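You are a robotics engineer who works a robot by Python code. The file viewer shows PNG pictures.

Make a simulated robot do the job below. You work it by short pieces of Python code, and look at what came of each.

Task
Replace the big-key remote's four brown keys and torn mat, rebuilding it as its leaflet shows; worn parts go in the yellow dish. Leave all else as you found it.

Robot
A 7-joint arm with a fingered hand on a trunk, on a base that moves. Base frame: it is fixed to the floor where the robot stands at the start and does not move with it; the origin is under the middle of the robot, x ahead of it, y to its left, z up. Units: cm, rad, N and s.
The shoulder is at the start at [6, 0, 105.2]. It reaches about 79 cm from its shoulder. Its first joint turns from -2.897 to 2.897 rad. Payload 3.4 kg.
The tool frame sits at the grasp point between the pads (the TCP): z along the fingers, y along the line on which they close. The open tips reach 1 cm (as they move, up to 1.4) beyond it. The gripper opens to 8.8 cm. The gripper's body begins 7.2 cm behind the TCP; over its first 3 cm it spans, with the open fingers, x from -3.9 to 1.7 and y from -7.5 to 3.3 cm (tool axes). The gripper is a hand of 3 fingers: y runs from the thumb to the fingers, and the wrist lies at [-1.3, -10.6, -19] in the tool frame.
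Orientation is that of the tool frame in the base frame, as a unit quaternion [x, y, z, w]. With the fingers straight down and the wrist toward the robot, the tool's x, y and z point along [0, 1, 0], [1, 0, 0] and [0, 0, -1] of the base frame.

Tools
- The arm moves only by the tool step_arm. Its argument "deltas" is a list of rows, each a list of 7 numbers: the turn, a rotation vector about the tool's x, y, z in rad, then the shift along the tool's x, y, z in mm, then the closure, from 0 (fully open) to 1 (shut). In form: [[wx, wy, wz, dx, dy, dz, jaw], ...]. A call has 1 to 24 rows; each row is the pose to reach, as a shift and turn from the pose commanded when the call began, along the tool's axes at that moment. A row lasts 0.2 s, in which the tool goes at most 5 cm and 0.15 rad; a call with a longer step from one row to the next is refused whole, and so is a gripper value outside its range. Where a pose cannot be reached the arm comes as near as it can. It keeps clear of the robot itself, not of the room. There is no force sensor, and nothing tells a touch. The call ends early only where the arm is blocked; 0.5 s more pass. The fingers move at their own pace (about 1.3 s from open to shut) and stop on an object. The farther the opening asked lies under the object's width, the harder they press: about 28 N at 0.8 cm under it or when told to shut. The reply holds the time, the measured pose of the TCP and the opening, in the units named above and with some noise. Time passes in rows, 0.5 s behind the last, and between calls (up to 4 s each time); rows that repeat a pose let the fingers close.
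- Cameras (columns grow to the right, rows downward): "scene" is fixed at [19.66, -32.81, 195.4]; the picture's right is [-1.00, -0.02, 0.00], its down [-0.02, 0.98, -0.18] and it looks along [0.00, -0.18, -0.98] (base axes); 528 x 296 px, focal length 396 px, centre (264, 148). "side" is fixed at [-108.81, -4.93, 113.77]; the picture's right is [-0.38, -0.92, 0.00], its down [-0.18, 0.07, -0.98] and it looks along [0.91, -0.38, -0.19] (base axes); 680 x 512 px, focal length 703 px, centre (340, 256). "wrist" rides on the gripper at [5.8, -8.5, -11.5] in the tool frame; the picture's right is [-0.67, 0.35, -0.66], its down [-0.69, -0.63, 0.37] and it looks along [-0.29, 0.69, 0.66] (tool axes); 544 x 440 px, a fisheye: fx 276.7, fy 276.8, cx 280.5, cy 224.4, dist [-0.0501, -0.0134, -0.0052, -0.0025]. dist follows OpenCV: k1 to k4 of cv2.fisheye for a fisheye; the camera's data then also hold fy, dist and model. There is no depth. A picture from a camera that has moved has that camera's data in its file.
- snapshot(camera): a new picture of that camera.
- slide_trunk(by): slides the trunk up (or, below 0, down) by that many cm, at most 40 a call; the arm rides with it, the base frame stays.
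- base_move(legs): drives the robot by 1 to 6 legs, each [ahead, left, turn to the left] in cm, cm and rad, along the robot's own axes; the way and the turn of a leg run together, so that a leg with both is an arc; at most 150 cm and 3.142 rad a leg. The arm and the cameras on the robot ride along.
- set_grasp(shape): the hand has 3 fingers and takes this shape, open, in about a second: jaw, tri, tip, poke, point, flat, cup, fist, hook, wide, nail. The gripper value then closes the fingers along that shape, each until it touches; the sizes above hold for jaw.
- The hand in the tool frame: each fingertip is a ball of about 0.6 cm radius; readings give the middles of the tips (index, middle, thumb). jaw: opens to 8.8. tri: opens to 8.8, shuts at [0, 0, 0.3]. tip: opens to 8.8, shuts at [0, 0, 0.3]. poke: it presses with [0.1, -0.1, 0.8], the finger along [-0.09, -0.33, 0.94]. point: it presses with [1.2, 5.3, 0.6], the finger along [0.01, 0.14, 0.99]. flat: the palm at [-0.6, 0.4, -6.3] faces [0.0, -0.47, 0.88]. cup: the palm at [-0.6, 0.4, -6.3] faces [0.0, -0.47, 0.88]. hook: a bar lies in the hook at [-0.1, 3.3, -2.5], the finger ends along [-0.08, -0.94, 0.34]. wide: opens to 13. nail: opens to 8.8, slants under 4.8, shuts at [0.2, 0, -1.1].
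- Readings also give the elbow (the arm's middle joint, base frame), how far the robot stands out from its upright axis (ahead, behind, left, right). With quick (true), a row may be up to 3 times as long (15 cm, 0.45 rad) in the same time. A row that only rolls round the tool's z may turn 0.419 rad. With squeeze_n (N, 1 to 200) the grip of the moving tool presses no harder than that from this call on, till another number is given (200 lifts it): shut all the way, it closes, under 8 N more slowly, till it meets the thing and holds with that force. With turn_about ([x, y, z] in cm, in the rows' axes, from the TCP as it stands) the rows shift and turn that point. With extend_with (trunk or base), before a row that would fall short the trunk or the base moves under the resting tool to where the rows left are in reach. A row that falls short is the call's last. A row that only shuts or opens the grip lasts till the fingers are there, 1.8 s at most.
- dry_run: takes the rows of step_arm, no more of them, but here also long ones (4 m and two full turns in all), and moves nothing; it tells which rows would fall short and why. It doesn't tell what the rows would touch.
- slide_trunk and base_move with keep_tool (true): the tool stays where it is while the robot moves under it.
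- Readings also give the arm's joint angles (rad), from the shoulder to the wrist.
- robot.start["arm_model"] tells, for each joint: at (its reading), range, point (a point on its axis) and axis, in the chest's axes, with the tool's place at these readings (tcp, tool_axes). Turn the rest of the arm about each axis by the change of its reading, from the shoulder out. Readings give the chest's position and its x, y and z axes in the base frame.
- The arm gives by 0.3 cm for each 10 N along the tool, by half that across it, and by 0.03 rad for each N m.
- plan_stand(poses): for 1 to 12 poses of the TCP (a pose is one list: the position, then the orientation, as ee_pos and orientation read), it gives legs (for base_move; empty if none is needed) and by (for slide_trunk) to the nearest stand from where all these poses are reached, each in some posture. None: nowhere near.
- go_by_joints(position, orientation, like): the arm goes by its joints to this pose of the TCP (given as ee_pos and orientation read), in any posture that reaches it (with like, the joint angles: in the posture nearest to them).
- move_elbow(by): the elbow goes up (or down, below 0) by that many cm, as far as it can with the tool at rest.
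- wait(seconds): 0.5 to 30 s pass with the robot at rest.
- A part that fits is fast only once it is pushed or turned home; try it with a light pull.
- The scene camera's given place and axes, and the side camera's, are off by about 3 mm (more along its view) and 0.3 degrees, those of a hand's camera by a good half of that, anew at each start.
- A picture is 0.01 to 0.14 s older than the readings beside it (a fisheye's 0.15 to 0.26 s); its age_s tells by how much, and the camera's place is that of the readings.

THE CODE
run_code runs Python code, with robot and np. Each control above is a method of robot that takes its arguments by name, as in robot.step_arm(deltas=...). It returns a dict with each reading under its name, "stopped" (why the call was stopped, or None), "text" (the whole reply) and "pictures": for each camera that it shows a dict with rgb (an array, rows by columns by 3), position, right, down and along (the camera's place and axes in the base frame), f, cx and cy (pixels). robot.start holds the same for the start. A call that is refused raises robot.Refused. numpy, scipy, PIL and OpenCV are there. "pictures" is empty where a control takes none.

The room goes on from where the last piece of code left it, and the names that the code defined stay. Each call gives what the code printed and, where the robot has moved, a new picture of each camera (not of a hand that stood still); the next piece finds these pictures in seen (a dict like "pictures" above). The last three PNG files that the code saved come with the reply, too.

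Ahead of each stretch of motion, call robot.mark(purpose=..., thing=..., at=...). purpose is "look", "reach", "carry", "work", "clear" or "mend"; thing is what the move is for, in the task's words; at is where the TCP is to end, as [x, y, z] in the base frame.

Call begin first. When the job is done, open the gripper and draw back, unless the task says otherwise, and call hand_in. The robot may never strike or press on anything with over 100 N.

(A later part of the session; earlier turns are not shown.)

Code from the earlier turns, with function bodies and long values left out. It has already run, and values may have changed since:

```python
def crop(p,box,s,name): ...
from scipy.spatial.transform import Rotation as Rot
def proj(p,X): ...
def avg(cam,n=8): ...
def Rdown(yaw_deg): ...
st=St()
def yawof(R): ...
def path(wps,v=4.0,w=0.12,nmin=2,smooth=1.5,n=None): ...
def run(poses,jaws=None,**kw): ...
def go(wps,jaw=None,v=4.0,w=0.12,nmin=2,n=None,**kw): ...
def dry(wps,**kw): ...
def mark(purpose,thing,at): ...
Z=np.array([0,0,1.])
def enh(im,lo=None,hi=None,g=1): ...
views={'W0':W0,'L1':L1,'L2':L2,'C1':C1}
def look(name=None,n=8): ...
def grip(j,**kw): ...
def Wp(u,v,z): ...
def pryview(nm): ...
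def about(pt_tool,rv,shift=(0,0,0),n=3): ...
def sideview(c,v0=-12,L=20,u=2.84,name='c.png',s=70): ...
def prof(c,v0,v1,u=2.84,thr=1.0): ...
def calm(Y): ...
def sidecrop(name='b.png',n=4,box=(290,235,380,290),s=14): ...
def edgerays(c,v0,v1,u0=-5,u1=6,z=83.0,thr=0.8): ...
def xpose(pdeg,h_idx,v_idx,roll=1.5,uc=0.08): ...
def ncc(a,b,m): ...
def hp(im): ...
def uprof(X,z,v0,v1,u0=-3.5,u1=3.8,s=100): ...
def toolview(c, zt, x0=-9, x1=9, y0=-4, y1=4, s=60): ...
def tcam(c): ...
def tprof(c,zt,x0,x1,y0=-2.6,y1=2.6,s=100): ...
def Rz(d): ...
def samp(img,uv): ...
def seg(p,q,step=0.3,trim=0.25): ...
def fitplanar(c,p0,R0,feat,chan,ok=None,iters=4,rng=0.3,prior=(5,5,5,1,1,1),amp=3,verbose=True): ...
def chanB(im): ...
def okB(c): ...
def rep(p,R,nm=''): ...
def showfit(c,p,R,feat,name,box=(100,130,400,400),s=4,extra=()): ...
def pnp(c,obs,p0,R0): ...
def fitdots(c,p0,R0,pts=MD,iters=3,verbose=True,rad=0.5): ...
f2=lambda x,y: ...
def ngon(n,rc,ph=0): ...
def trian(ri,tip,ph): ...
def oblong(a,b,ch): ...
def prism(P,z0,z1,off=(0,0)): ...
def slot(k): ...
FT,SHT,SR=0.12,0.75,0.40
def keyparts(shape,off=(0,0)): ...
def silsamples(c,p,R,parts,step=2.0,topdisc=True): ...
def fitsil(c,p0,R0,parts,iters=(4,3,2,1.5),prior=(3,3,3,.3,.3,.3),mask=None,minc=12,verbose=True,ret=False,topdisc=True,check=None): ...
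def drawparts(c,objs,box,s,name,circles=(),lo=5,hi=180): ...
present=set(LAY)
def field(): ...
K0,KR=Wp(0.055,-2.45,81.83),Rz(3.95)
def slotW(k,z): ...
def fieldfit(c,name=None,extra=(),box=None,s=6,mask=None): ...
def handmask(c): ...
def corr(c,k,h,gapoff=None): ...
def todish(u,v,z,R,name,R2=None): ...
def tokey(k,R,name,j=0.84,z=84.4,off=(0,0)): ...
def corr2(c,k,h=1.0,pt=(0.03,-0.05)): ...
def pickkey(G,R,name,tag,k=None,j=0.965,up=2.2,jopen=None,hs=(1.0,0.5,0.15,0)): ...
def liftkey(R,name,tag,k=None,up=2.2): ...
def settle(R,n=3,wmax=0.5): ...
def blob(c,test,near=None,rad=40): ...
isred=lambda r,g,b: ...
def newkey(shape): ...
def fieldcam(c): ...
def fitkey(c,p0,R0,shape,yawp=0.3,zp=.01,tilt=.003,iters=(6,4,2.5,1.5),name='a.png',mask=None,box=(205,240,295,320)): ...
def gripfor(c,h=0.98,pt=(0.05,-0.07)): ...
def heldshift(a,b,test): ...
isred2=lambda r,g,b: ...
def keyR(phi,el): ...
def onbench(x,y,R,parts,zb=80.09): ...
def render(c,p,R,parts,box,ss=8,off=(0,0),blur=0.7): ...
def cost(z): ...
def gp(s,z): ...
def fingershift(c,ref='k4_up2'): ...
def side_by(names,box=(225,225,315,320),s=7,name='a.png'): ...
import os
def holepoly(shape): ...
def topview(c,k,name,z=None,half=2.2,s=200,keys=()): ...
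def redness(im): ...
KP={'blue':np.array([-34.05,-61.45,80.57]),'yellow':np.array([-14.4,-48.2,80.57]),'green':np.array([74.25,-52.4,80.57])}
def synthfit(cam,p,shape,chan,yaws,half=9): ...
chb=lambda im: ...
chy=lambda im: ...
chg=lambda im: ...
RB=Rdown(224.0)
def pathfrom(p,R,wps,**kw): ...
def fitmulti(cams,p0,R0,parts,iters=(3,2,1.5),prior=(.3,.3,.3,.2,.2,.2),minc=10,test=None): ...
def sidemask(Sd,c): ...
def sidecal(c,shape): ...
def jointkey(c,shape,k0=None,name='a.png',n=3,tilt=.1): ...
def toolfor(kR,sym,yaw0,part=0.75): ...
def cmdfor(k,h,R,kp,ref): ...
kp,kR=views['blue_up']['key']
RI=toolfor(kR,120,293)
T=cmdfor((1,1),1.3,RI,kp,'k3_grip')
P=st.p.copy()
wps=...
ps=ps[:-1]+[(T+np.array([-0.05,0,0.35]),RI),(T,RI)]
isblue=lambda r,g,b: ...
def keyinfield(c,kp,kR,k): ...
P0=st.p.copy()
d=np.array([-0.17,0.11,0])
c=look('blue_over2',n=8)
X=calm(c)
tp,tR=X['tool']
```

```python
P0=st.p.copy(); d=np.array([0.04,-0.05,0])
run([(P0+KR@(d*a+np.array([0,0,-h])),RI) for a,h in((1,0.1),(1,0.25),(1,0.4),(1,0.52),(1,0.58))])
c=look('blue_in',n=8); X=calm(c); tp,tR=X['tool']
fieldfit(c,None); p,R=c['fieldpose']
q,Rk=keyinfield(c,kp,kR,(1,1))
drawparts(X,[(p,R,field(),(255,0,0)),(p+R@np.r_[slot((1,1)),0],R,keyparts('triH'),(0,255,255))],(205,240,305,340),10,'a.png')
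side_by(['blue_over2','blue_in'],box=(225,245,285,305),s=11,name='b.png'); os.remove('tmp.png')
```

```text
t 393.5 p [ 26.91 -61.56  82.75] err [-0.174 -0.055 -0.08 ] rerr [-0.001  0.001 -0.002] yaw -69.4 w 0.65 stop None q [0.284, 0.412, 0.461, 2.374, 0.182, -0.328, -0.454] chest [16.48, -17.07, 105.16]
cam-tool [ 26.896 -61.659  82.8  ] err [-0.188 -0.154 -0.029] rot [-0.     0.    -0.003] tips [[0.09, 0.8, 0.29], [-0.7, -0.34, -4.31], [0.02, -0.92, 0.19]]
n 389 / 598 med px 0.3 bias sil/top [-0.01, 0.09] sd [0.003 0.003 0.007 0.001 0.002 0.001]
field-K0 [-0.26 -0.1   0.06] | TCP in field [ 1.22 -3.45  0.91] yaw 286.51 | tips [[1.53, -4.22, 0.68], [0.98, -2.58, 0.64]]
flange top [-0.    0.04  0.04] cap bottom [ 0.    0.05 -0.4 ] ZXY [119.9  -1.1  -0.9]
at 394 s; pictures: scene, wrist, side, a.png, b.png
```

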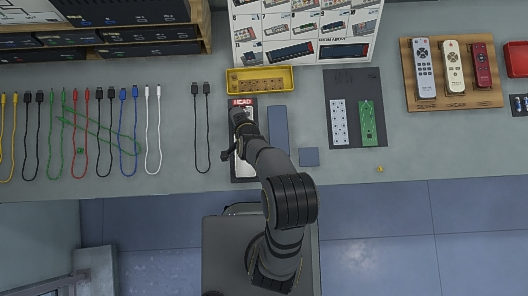

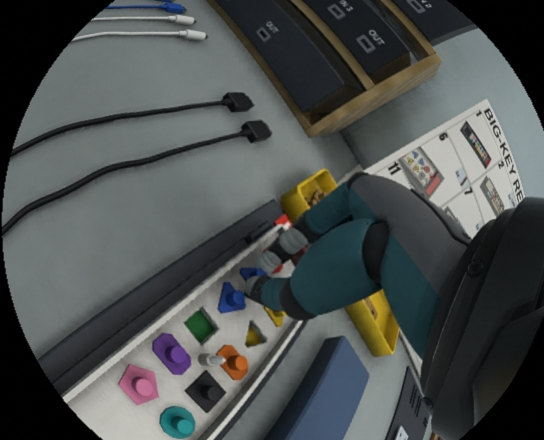

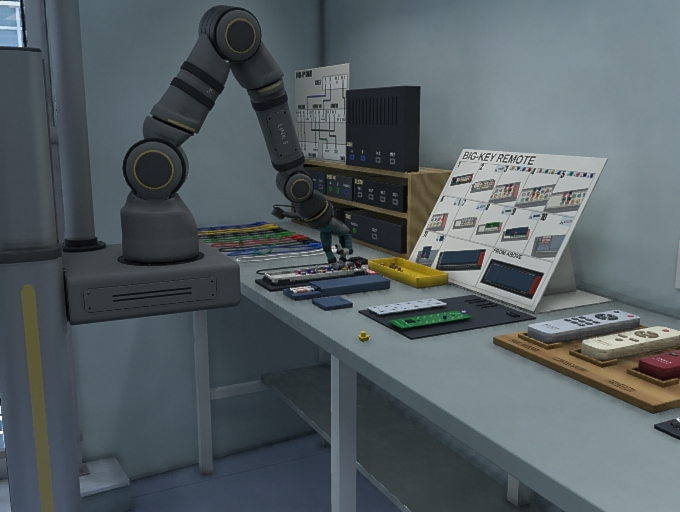

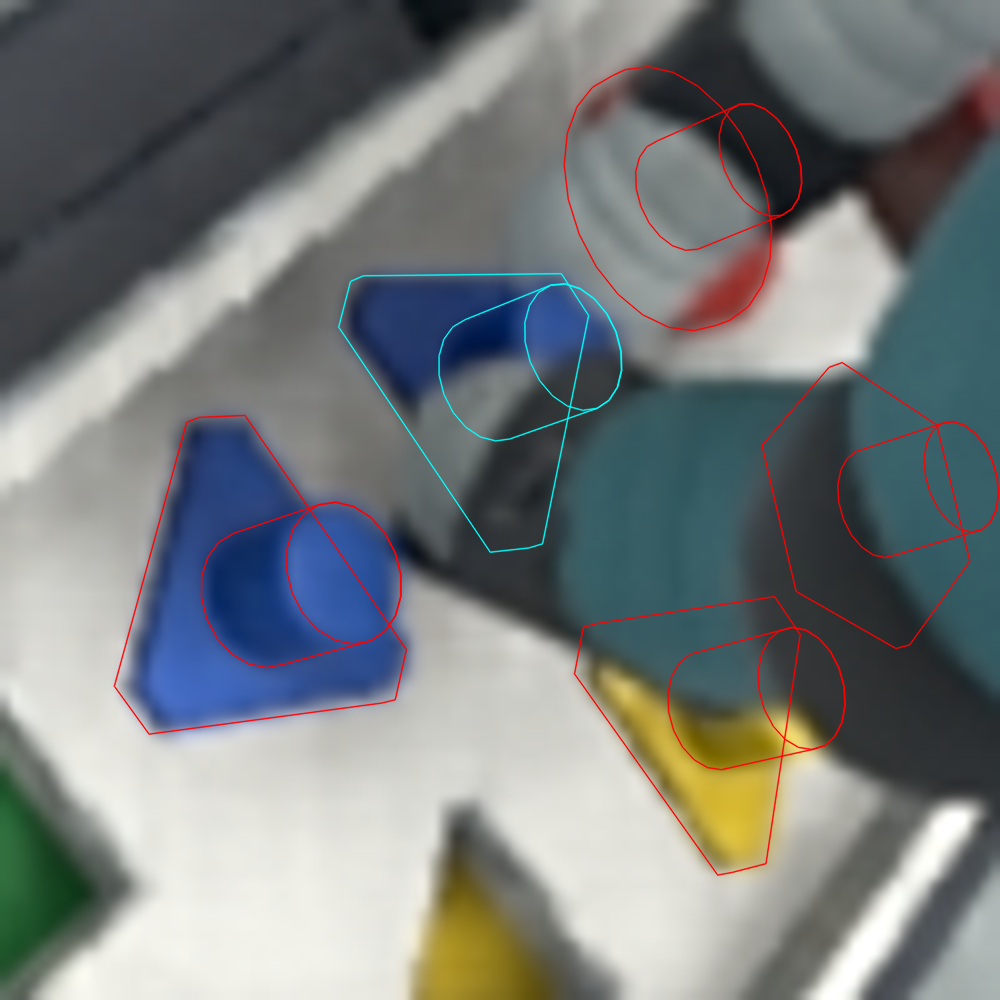

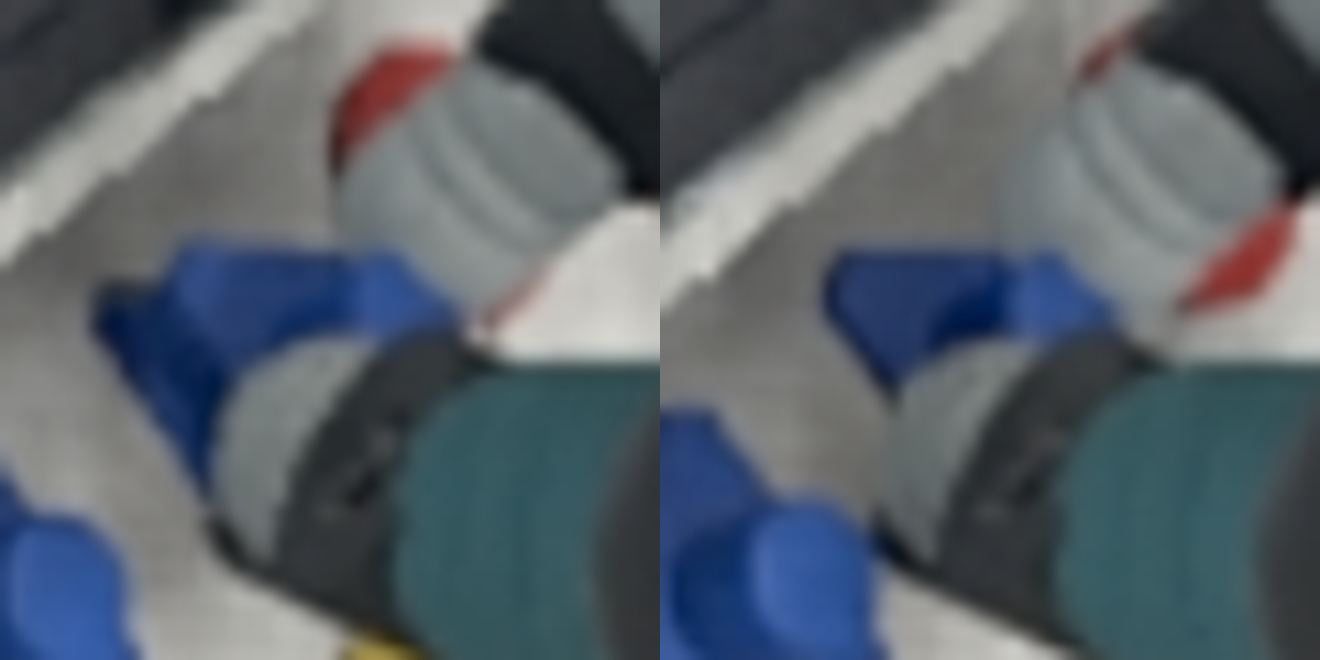

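```python
mark('clear','new blue key',st.p+1.8*Z)
grip(0.85)
c=look('blue_open',n=8); X=calm(c)
fieldfit(c,None); p,R=c['fieldpose']
drawparts(X,[(p,R,field(),(255,0,0)),(p+R@np.r_[slot((1,1)),0],R,keyparts('triH'),(0,255,255))],(205,240,305,340),10,'a.png')
RY=Rdown(223.3); PYk=np.array([-14.35,-48.25,83.0]); P=st.p.copy()
wps=[(P+np.array([0,0,1.8]),RI),(P+np.array([-1.8,0.3,3.8]),RI),(np.array([5,-59,87.5]),Rdown(258)),(PYk+np.array([2.0,-1.2,2.2]),RY),(PYk,RY)]
r=dry(wps,v=3.8)
```

```text
t 394.9 p [ 26.94 -61.55  82.74] err [-0.144 -0.045 -0.09 ] rerr [-0.001  0.001 -0.002] yaw -69.4 w 1.26 stop None q [0.283, 0.412, 0.459, 2.372, 0.183, -0.328, -0.456] chest [16.48, -17.07, 105.16]
cam-tool [ 26.906 -61.667  82.789] err [-0.178 -0.162 -0.041] rot [-0.     0.    -0.003] tips [[0.15, 1.09, 0.42], [-0.7, -0.34, -4.31], [-0.12, -1.22, 0.19]]
n 388 / 598 med px 0.3 bias sil/top [-0.1, 0.0] sd [0.003 0.003 0.007 0.001 0.002 0.001]
field-K0 [-0.27 -0.1   0.07] | TCP in field [ 1.24 -3.45  0.88] yaw 286.45 | tips [[1.68, -4.49, 0.54], [0.78, -2.34, 0.6]]
15 every row is in reach
fingertips at the last pose, as now bent (base frame): [[-15.2, -49.1, 82.5], [-14.7, -47.6, 87.2], [-13.6, -47.4, 82.7]]
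at 395 s; pictures: scene, wrist, side, a.png
```

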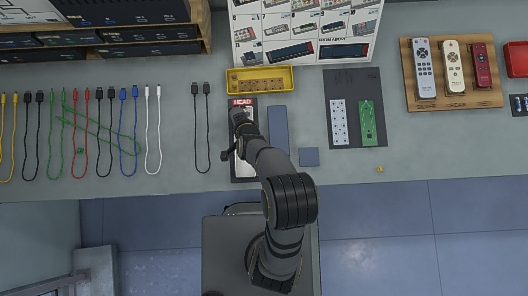

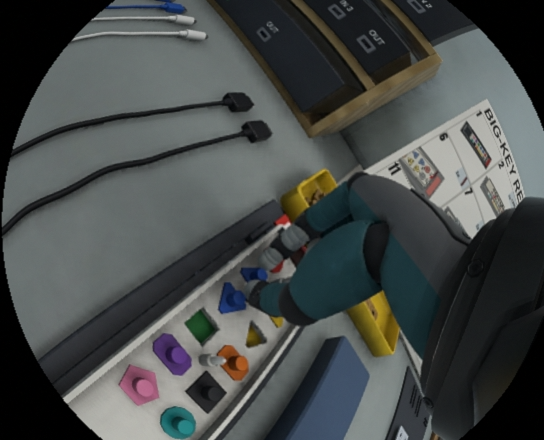

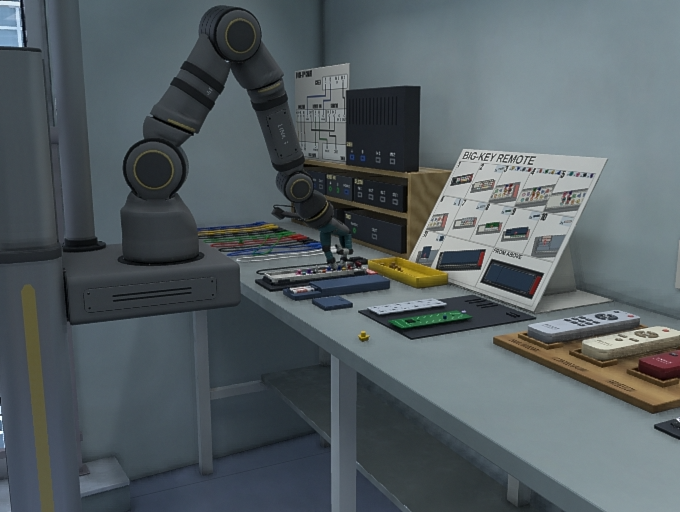

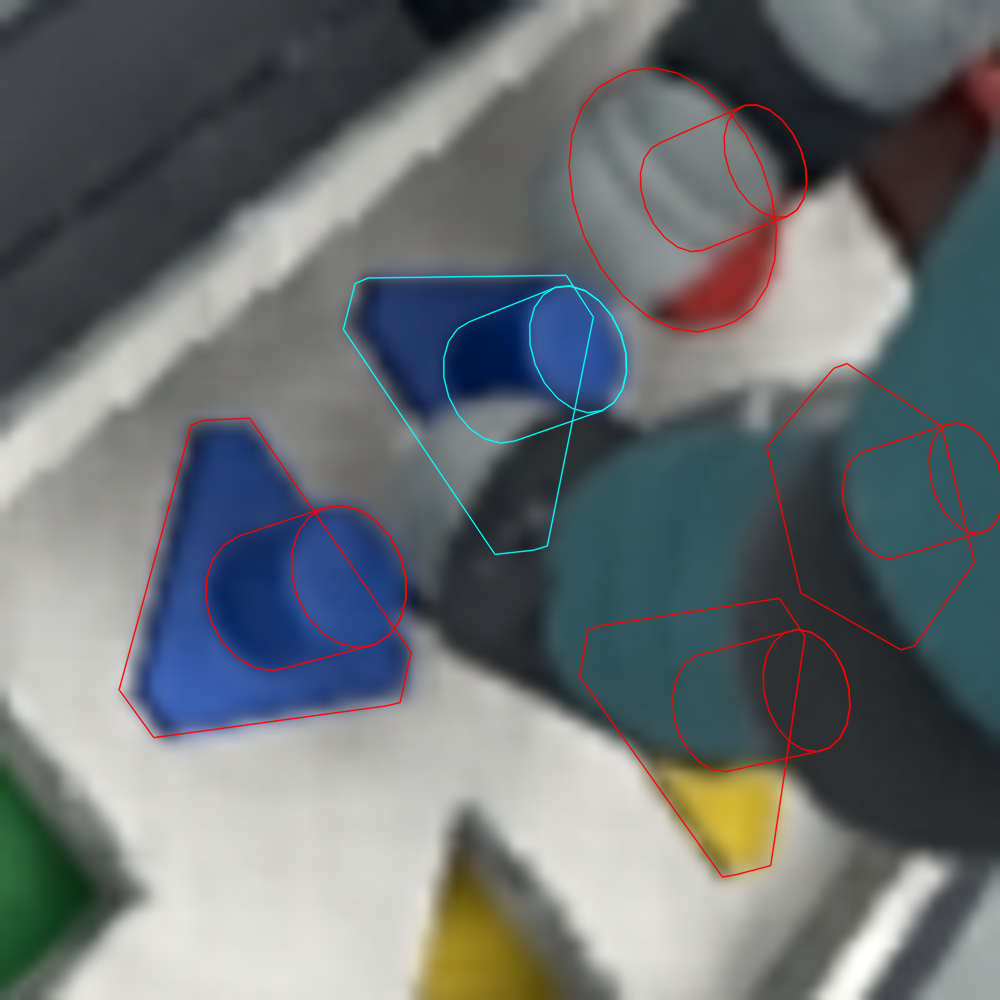

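```python
present.add((1,1))
P=st.p.copy()
pre=[(P+h*Z,RI) for h in(0.35,0.95,1.8)]
ps=pathfrom(P+1.8*Z,RI,wps[1:],v=3.8)
mark('reach','new yellow key',[-14.35,-48.25,81.5])
run(pre+ps,0.85)
c=look('yel_above',n=8)
p,R=fitkey(c,KP['yellow'],Rz(53.5),'triT',name='a.png',box=(195,245,285,325))
S=avg('scene',8); crop(S,(225,95,265,185),10,'b.png')
```

```text
t 399.0 p [-14.59 -47.98  83.03] err [-0.24  0.27  0.03] rerr [ 0.001 -0.003 -0.001] yaw -136.7 w 1.11 stop None q [1.229, 0.379, 0.229, 2.306, -0.154, -0.171, -0.028] chest [16.35, -17.18, 105.29]
cam-tool [-14.697 -48.058  82.814] err [-0.347  0.192 -0.186] rot [ 0.001 -0.003  0.   ] tips [[-0.03, 1.24, 0.44], [-0.68, -0.3, -3.97], [0.05, -1.24, 0.25]]
n 17 / 51 med px 0.24 bias sil/top [0.2, -0.06] sd [0.018 0.008 0.01  0.003 0.003 0.022]
key [-14.6  -47.92  80.57] yaw [49.  0. -0.] in tool [-0.04 -0.09  2.35]
at 399 s; pictures: scene, wrist, side, a.png, b.png
```

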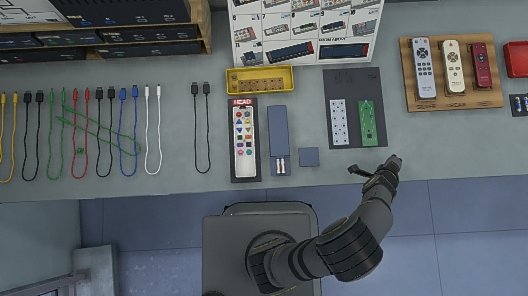

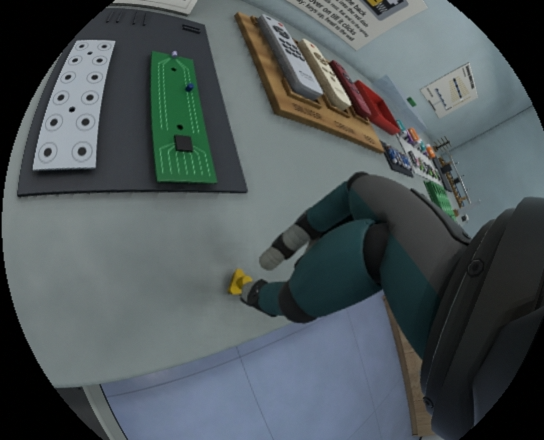

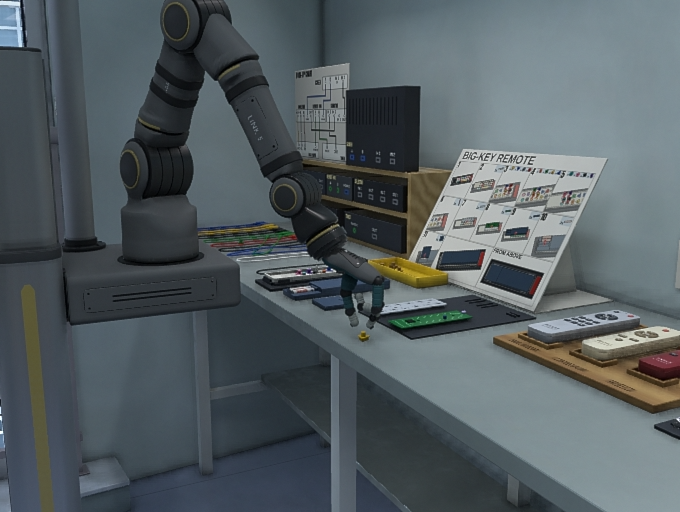

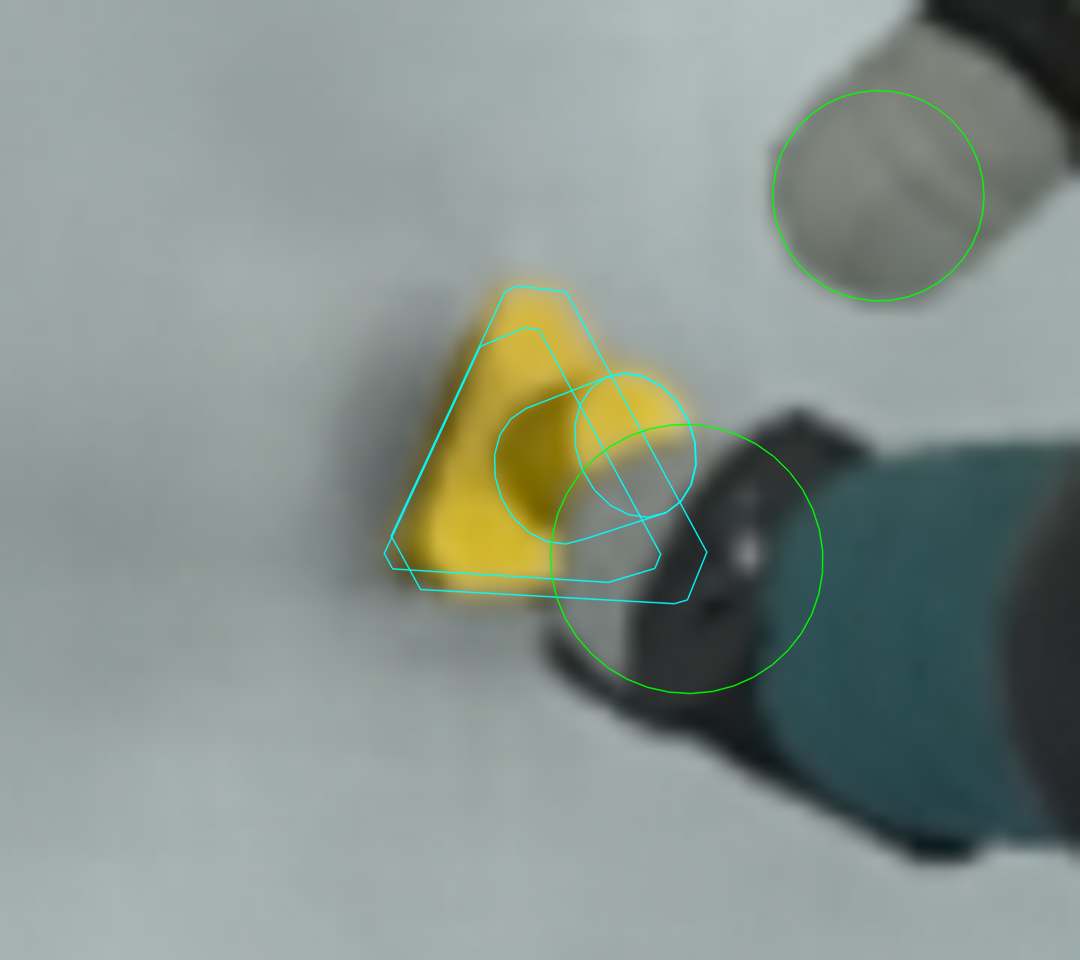

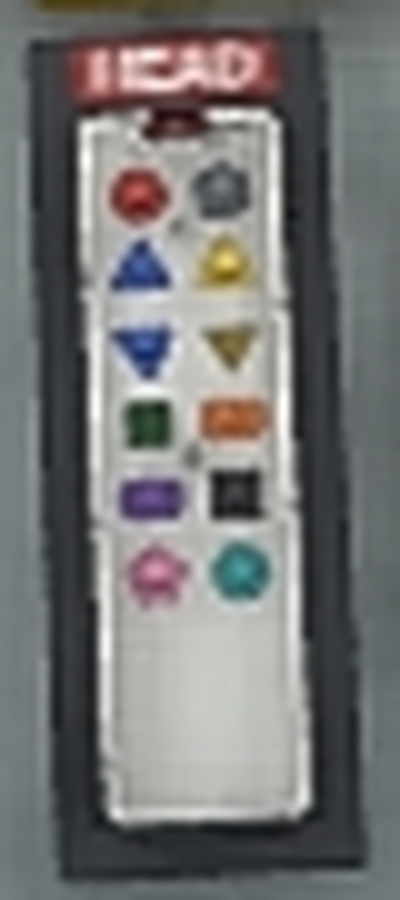

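```python
G=gripfor(c,h=1.0,pt=(0.04,-0.02)); print(G)
mark('reach','new yellow key',G)
go([(G+1.0*Z,RY),(G,RY)],v=0.7)
c=look('yel_down',n=8)
p,R=fitkey(c,p,R,'triT',name='a.png',box=(215,240,305,320))
def sidelook(c,p,name='b.png',n=16):
    Sd=avg('side',n); u,v=proj(Sd,p).round().astype(int); crop(enh(Sd['rgbf'],0,200,0.9),(u-22,v-25,u+22,v+10),22,name); c['side']=Sd
sidelook(c,p)
```

```text
[-14.351 -48.143  81.646]
t 400.1 p [-14.53 -48.17  81.64] err [-0.179 -0.027 -0.006] rerr [-0.002 -0.004 -0.001] yaw -136.7 w 1.11 stop None q [1.196, 0.426, 0.195, 2.3, -0.136, -0.216, -0.047] chest [16.36, -17.18, 105.29]
cam-tool [-14.46  -48.062  81.576] err [-0.109  0.081 -0.07 ] rot [ 0.    -0.003  0.   ] tips [[-0.03, 1.24, 0.44], [-0.68, -0.3, -3.97], [0.05, -1.24, 0.25]]
n 15 / 51 med px 0.14 bias sil/top [0.14, -0.09] sd [0.014 0.011 0.01  0.003 0.003 0.025]
key [-14.46 -48.33  80.57] yaw [11.6  0.1 -0. ] in tool [0.18 0.12 1.04]
at 400 s; pictures: scene, wrist, side, a.png, b.png
```

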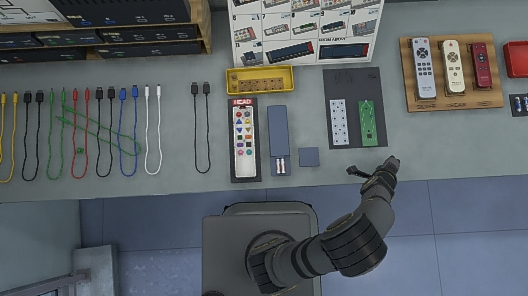

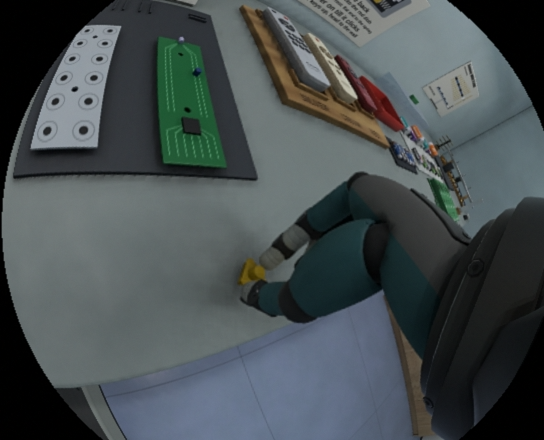

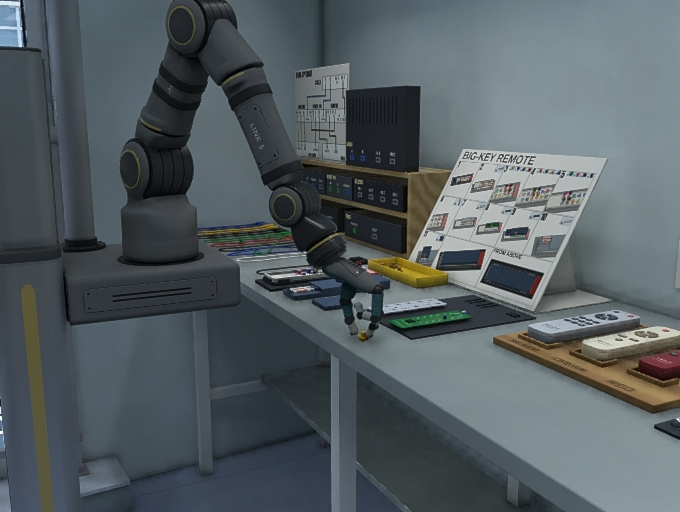

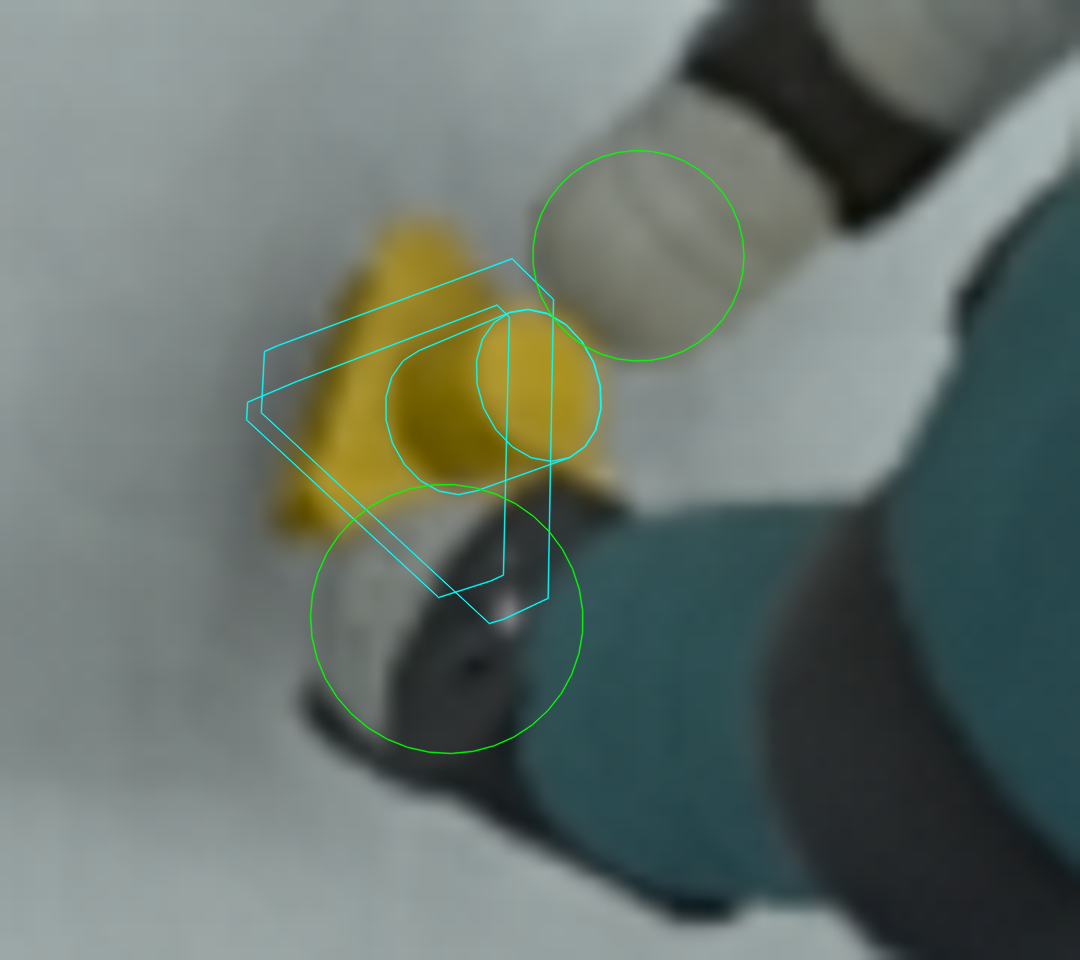

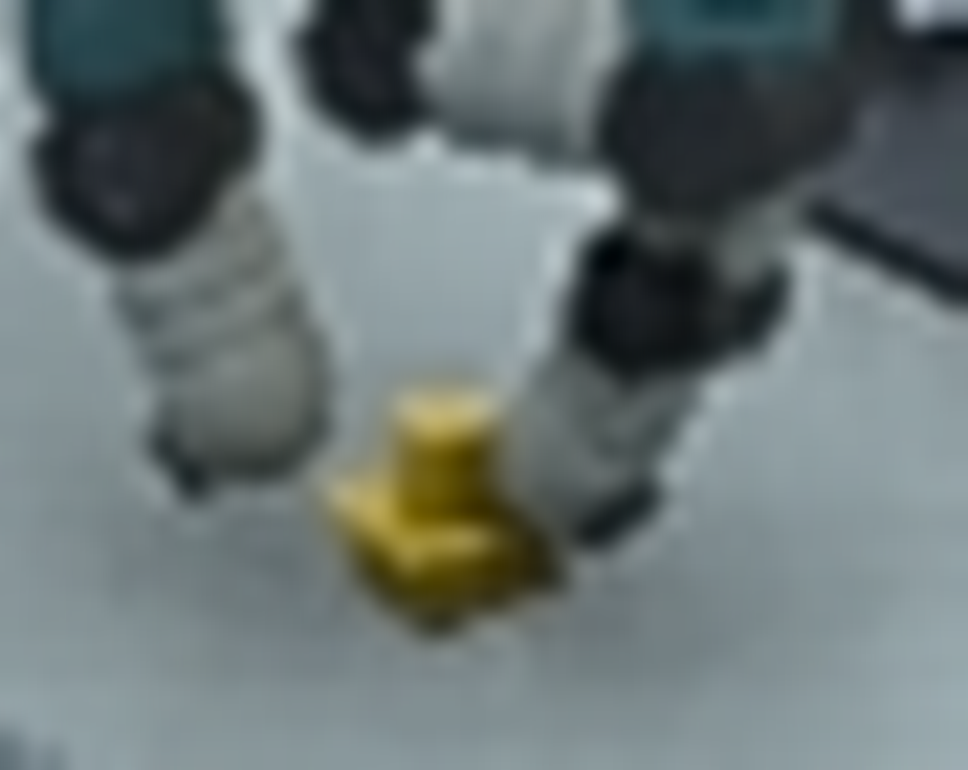

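```python
X=calm(c); tp,tR=X['tool']
p,R=fitkey(c,np.array([-14.46,-48.3,80.57]),Rz(52),'triT',yawp=0.1,iters=(2.5,1.5,1.5),name='a.png',box=(215,240,305,320))
def sideover(c,shape,name='b.png',s=26):
    X=calm(c); tp,tR=X['tool']; p=tp+tR@c['key'][0]; R=tR@c['key'][1]; Sd=dict(c['side'])
    ps,Rs=fitmulti([(Sd,sidemask(Sd,c),1)],p,R,newkey(shape),prior=(.5,.5,.5,.002,.002,.002),iters=(4,3,2,1.5))
    d=ps-p; a=(p-Sd['position'])/np.linalg.norm(p-Sd['position']); d=d-a*(d@a); Sd['position']=Sd['position']-d; print('side offset',d.round(2))
    u,v=proj(Sd,p).round().astype(int); hs=(c['tips'][0][1]-c['tips'][2][1])/2
    drawparts(Sd,[(p,R,newkey(shape),(0,255,255))],(u-18,v-16,u+18,v+8),s,name,circles=[(tp+tR@np.array([0.1,hs,0.35]),0.55),(tp+tR@np.array([0,-hs,0.23]),0.6)])
sideover(c,'triT'); sideover(views['blue_down'],'triH','c.png')
```

```text
n 19 / 53 med px 0.06 bias sil/top [-0.06, 0.05] sd [0.013 0.009 0.01  0.003 0.003 0.02 ]
key [-14.45 -48.34  80.57] yaw [50.6 -0.   0. ] in tool [0.2  0.13 1.04]
n [16] med 0.39 sd [0.429 0.2   0.153 0.002 0.002 0.002]
side offset [0.18 0.29 0.14]
n [30] med 0.08 sd [0.348 0.264 0.155 0.002 0.002 0.002]
side offset [ 0.06 -0.    0.13]
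at 400 s; pictures: a.png, b.png, c.png
```

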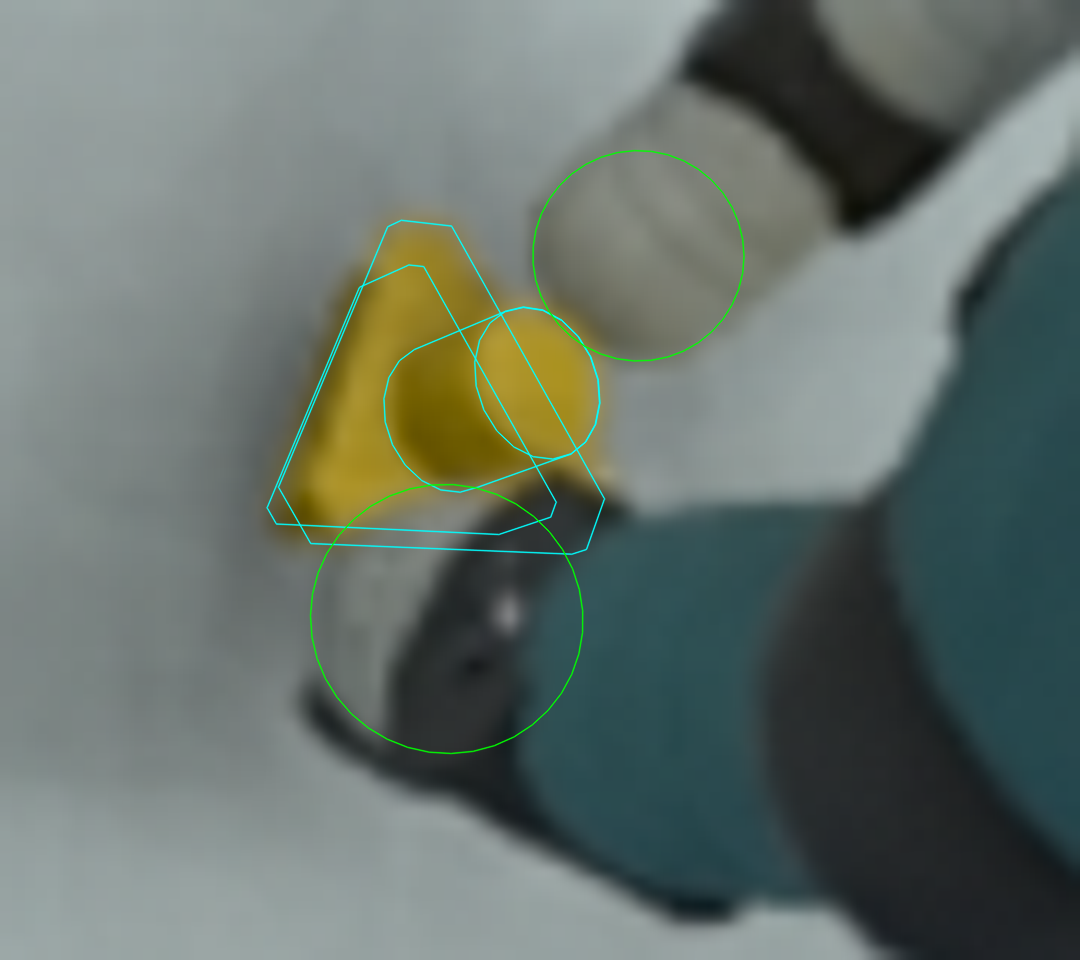

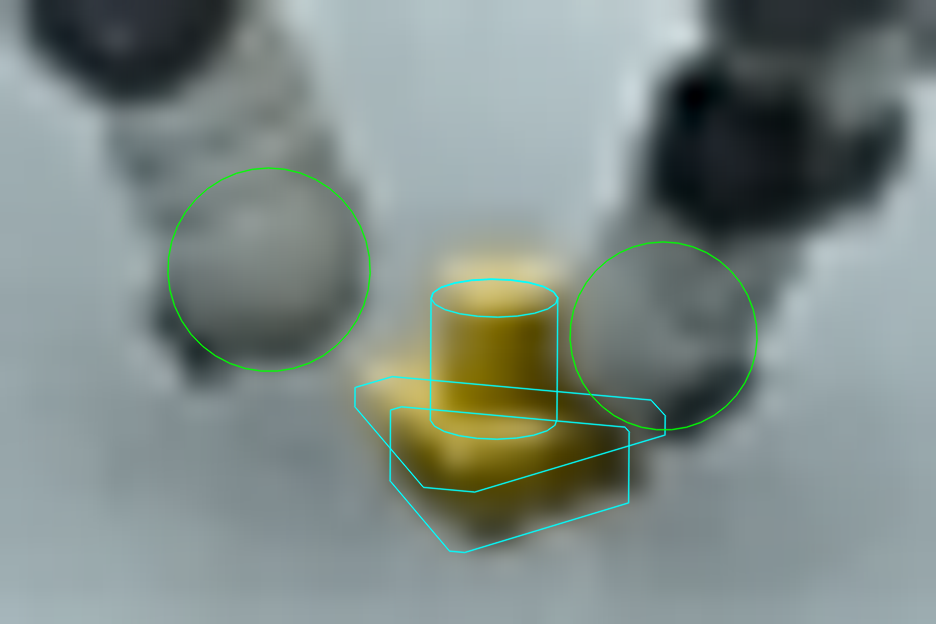

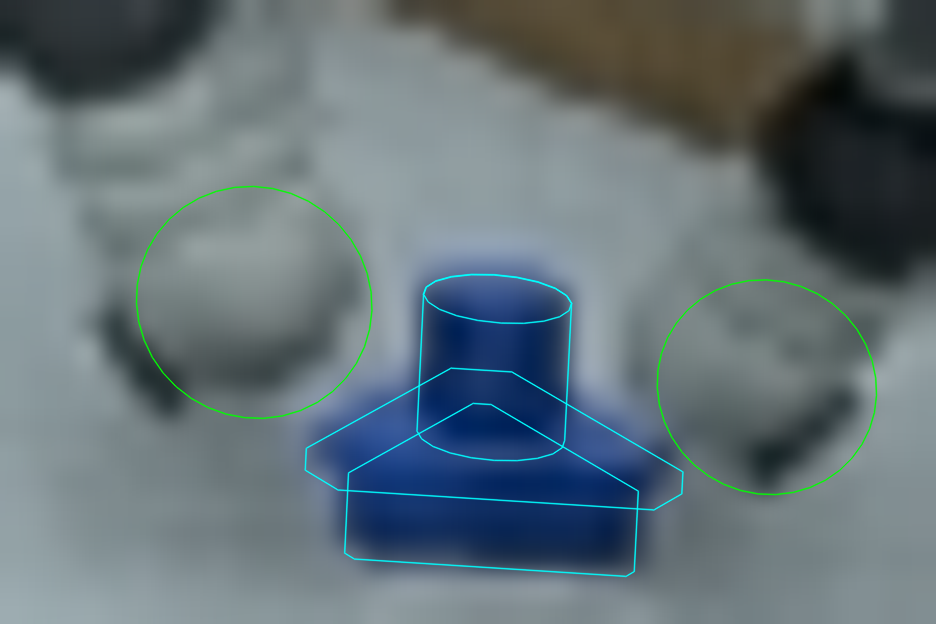

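```python
G=st.p+RY@np.array([0.15,0.10,0.07])
run([(G,RY),(G,RY)])
c=look('yel_down2',n=8)
p,R=fitkey(c,p,R,'triT',yawp=0.05,iters=(4,2.5,1.5,1.5),name='a.png',box=(215,240,305,320))
sidelook(c,p); sideover(c,'triT')
```

```text
t 400.6 p [-14.45 -48.31  81.4 ] err [-0.129  0.011 -0.176] rerr [-0.002 -0.004 -0.001] yaw -136.7 w 1.11 stop None q [1.183, 0.433, 0.19, 2.297, -0.127, -0.218, -0.051] chest [16.36, -17.18, 105.29]
cam-tool [-14.558 -48.195  81.554] err [-0.238  0.126 -0.023] rot [-0.001 -0.005 -0.001] tips [[-0.03, 1.24, 0.44], [-0.68, -0.3, -3.97], [0.05, -1.24, 0.25]]
n 12 / 52 med px 0.15 bias sil/top [-0.07, -0.0] sd [0.015 0.011 0.01  0.003 0.003 0.021]
key [-14.62 -48.26  80.57] yaw [51.3 -0.   0. ] in tool [-0.07  0.09  0.91]
n [13] med 0.53 sd [0.428 0.2   0.151 0.002 0.002 0.002]
side offset [-0.04 -0.38  0.37]
at 401 s; pictures: scene, wrist, side, a.png, b.png
```

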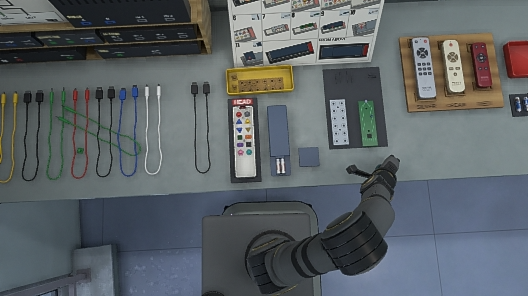

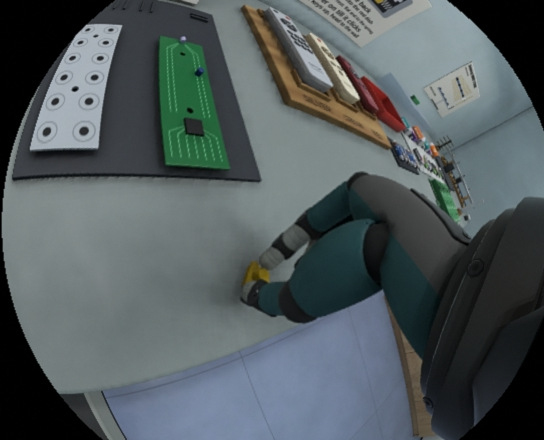

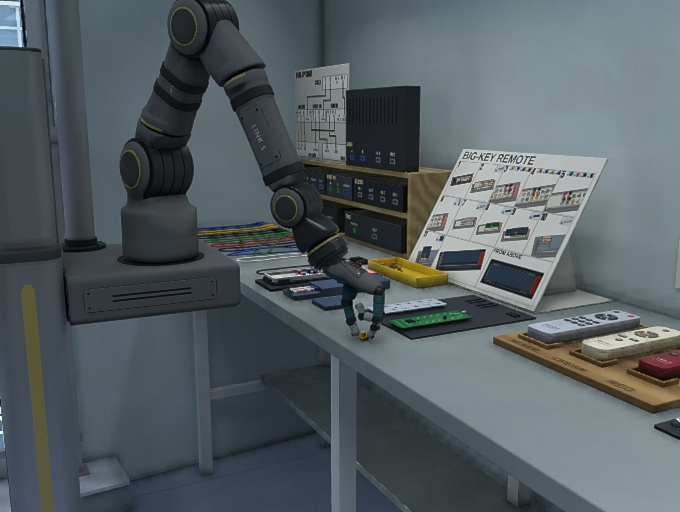

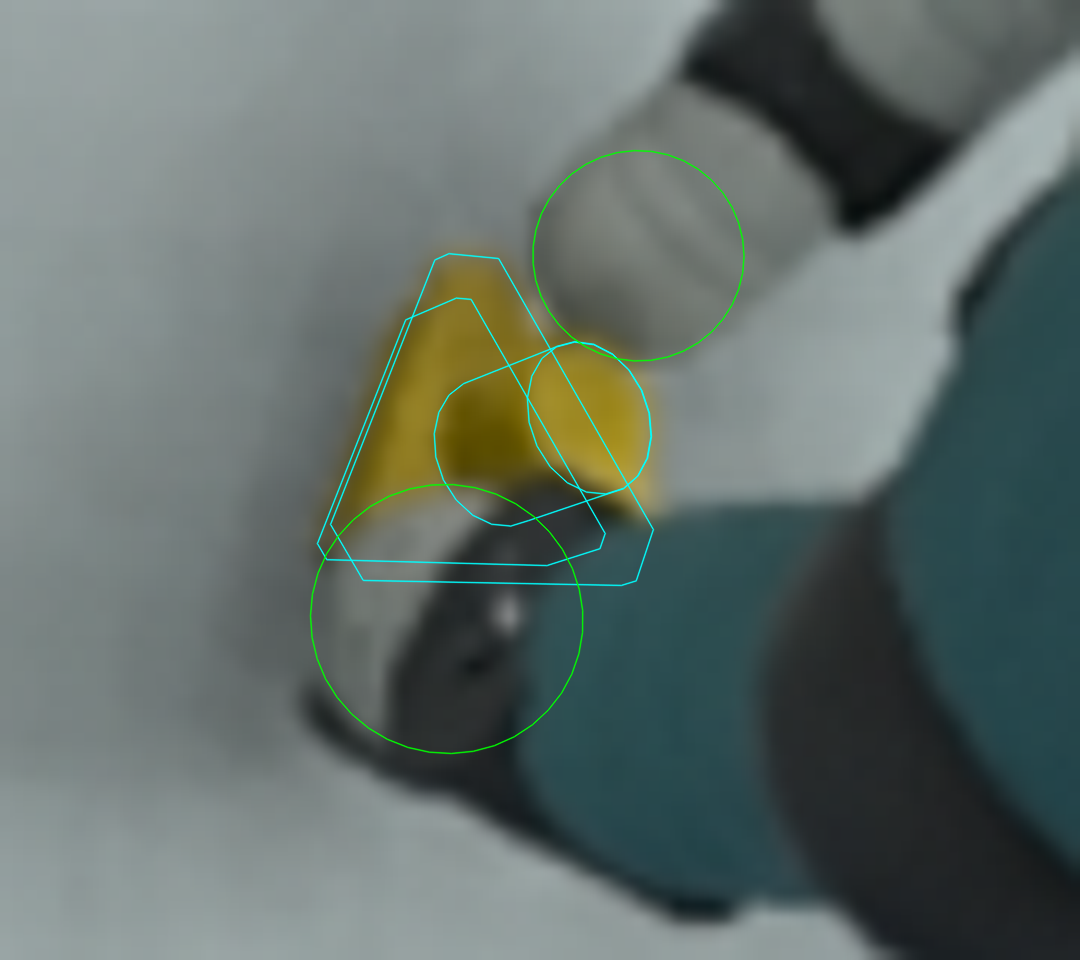

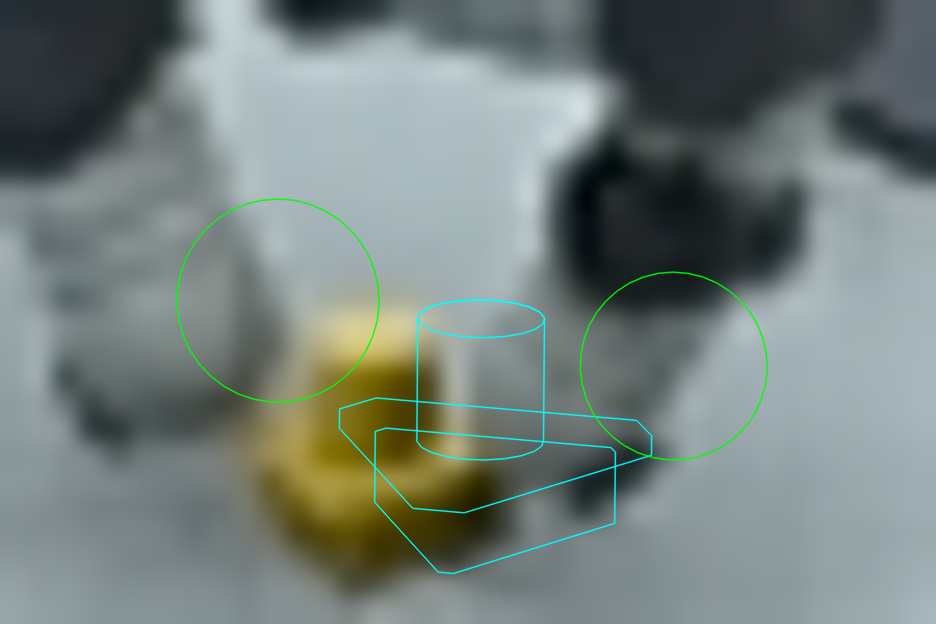

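```python
G=st.p+RY@np.array([-0.10,0.03,0.0])
run([(G,RY),(G,RY)])
c=look('yel_down3',n=8)
X=calm(c); tp,tR=X['tool']
p,R=fitkey(c,np.r_[(tp+tR@np.array([0.05,0.03,0.9]))[:2],80.57],R,'triT',yawp=0.05,iters=(3,2,1.5,1.5),name='a.png',box=(215,240,305,320))
sidelook(c,p)
```

```text
t 401.4 p [-14.54 -48.29  81.53] err [-0.129 -0.021 -0.046] rerr [-0.002 -0.004 -0.001] yaw -136.7 w 1.11 stop None q [1.19, 0.431, 0.192, 2.293, -0.133, -0.215, -0.049] chest [16.36, -17.18, 105.29]
cam-tool [-14.574 -48.198  81.539] err [-0.163  0.07  -0.037] rot [ 0.001 -0.003  0.001] tips [[-0.03, 1.24, 0.44], [-0.68, -0.3, -3.97], [0.05, -1.24, 0.25]]
n 12 / 52 med px 0.08 bias sil/top [-0.02, -0.04] sd [0.014 0.012 0.01  0.003 0.003 0.023]
key [-14.73 -48.27  80.57] yaw [51.9 -0.   0. ] in tool [-0.09  0.15  0.96]
at 401 s; pictures: scene, wrist, side, a.png, b.png
```

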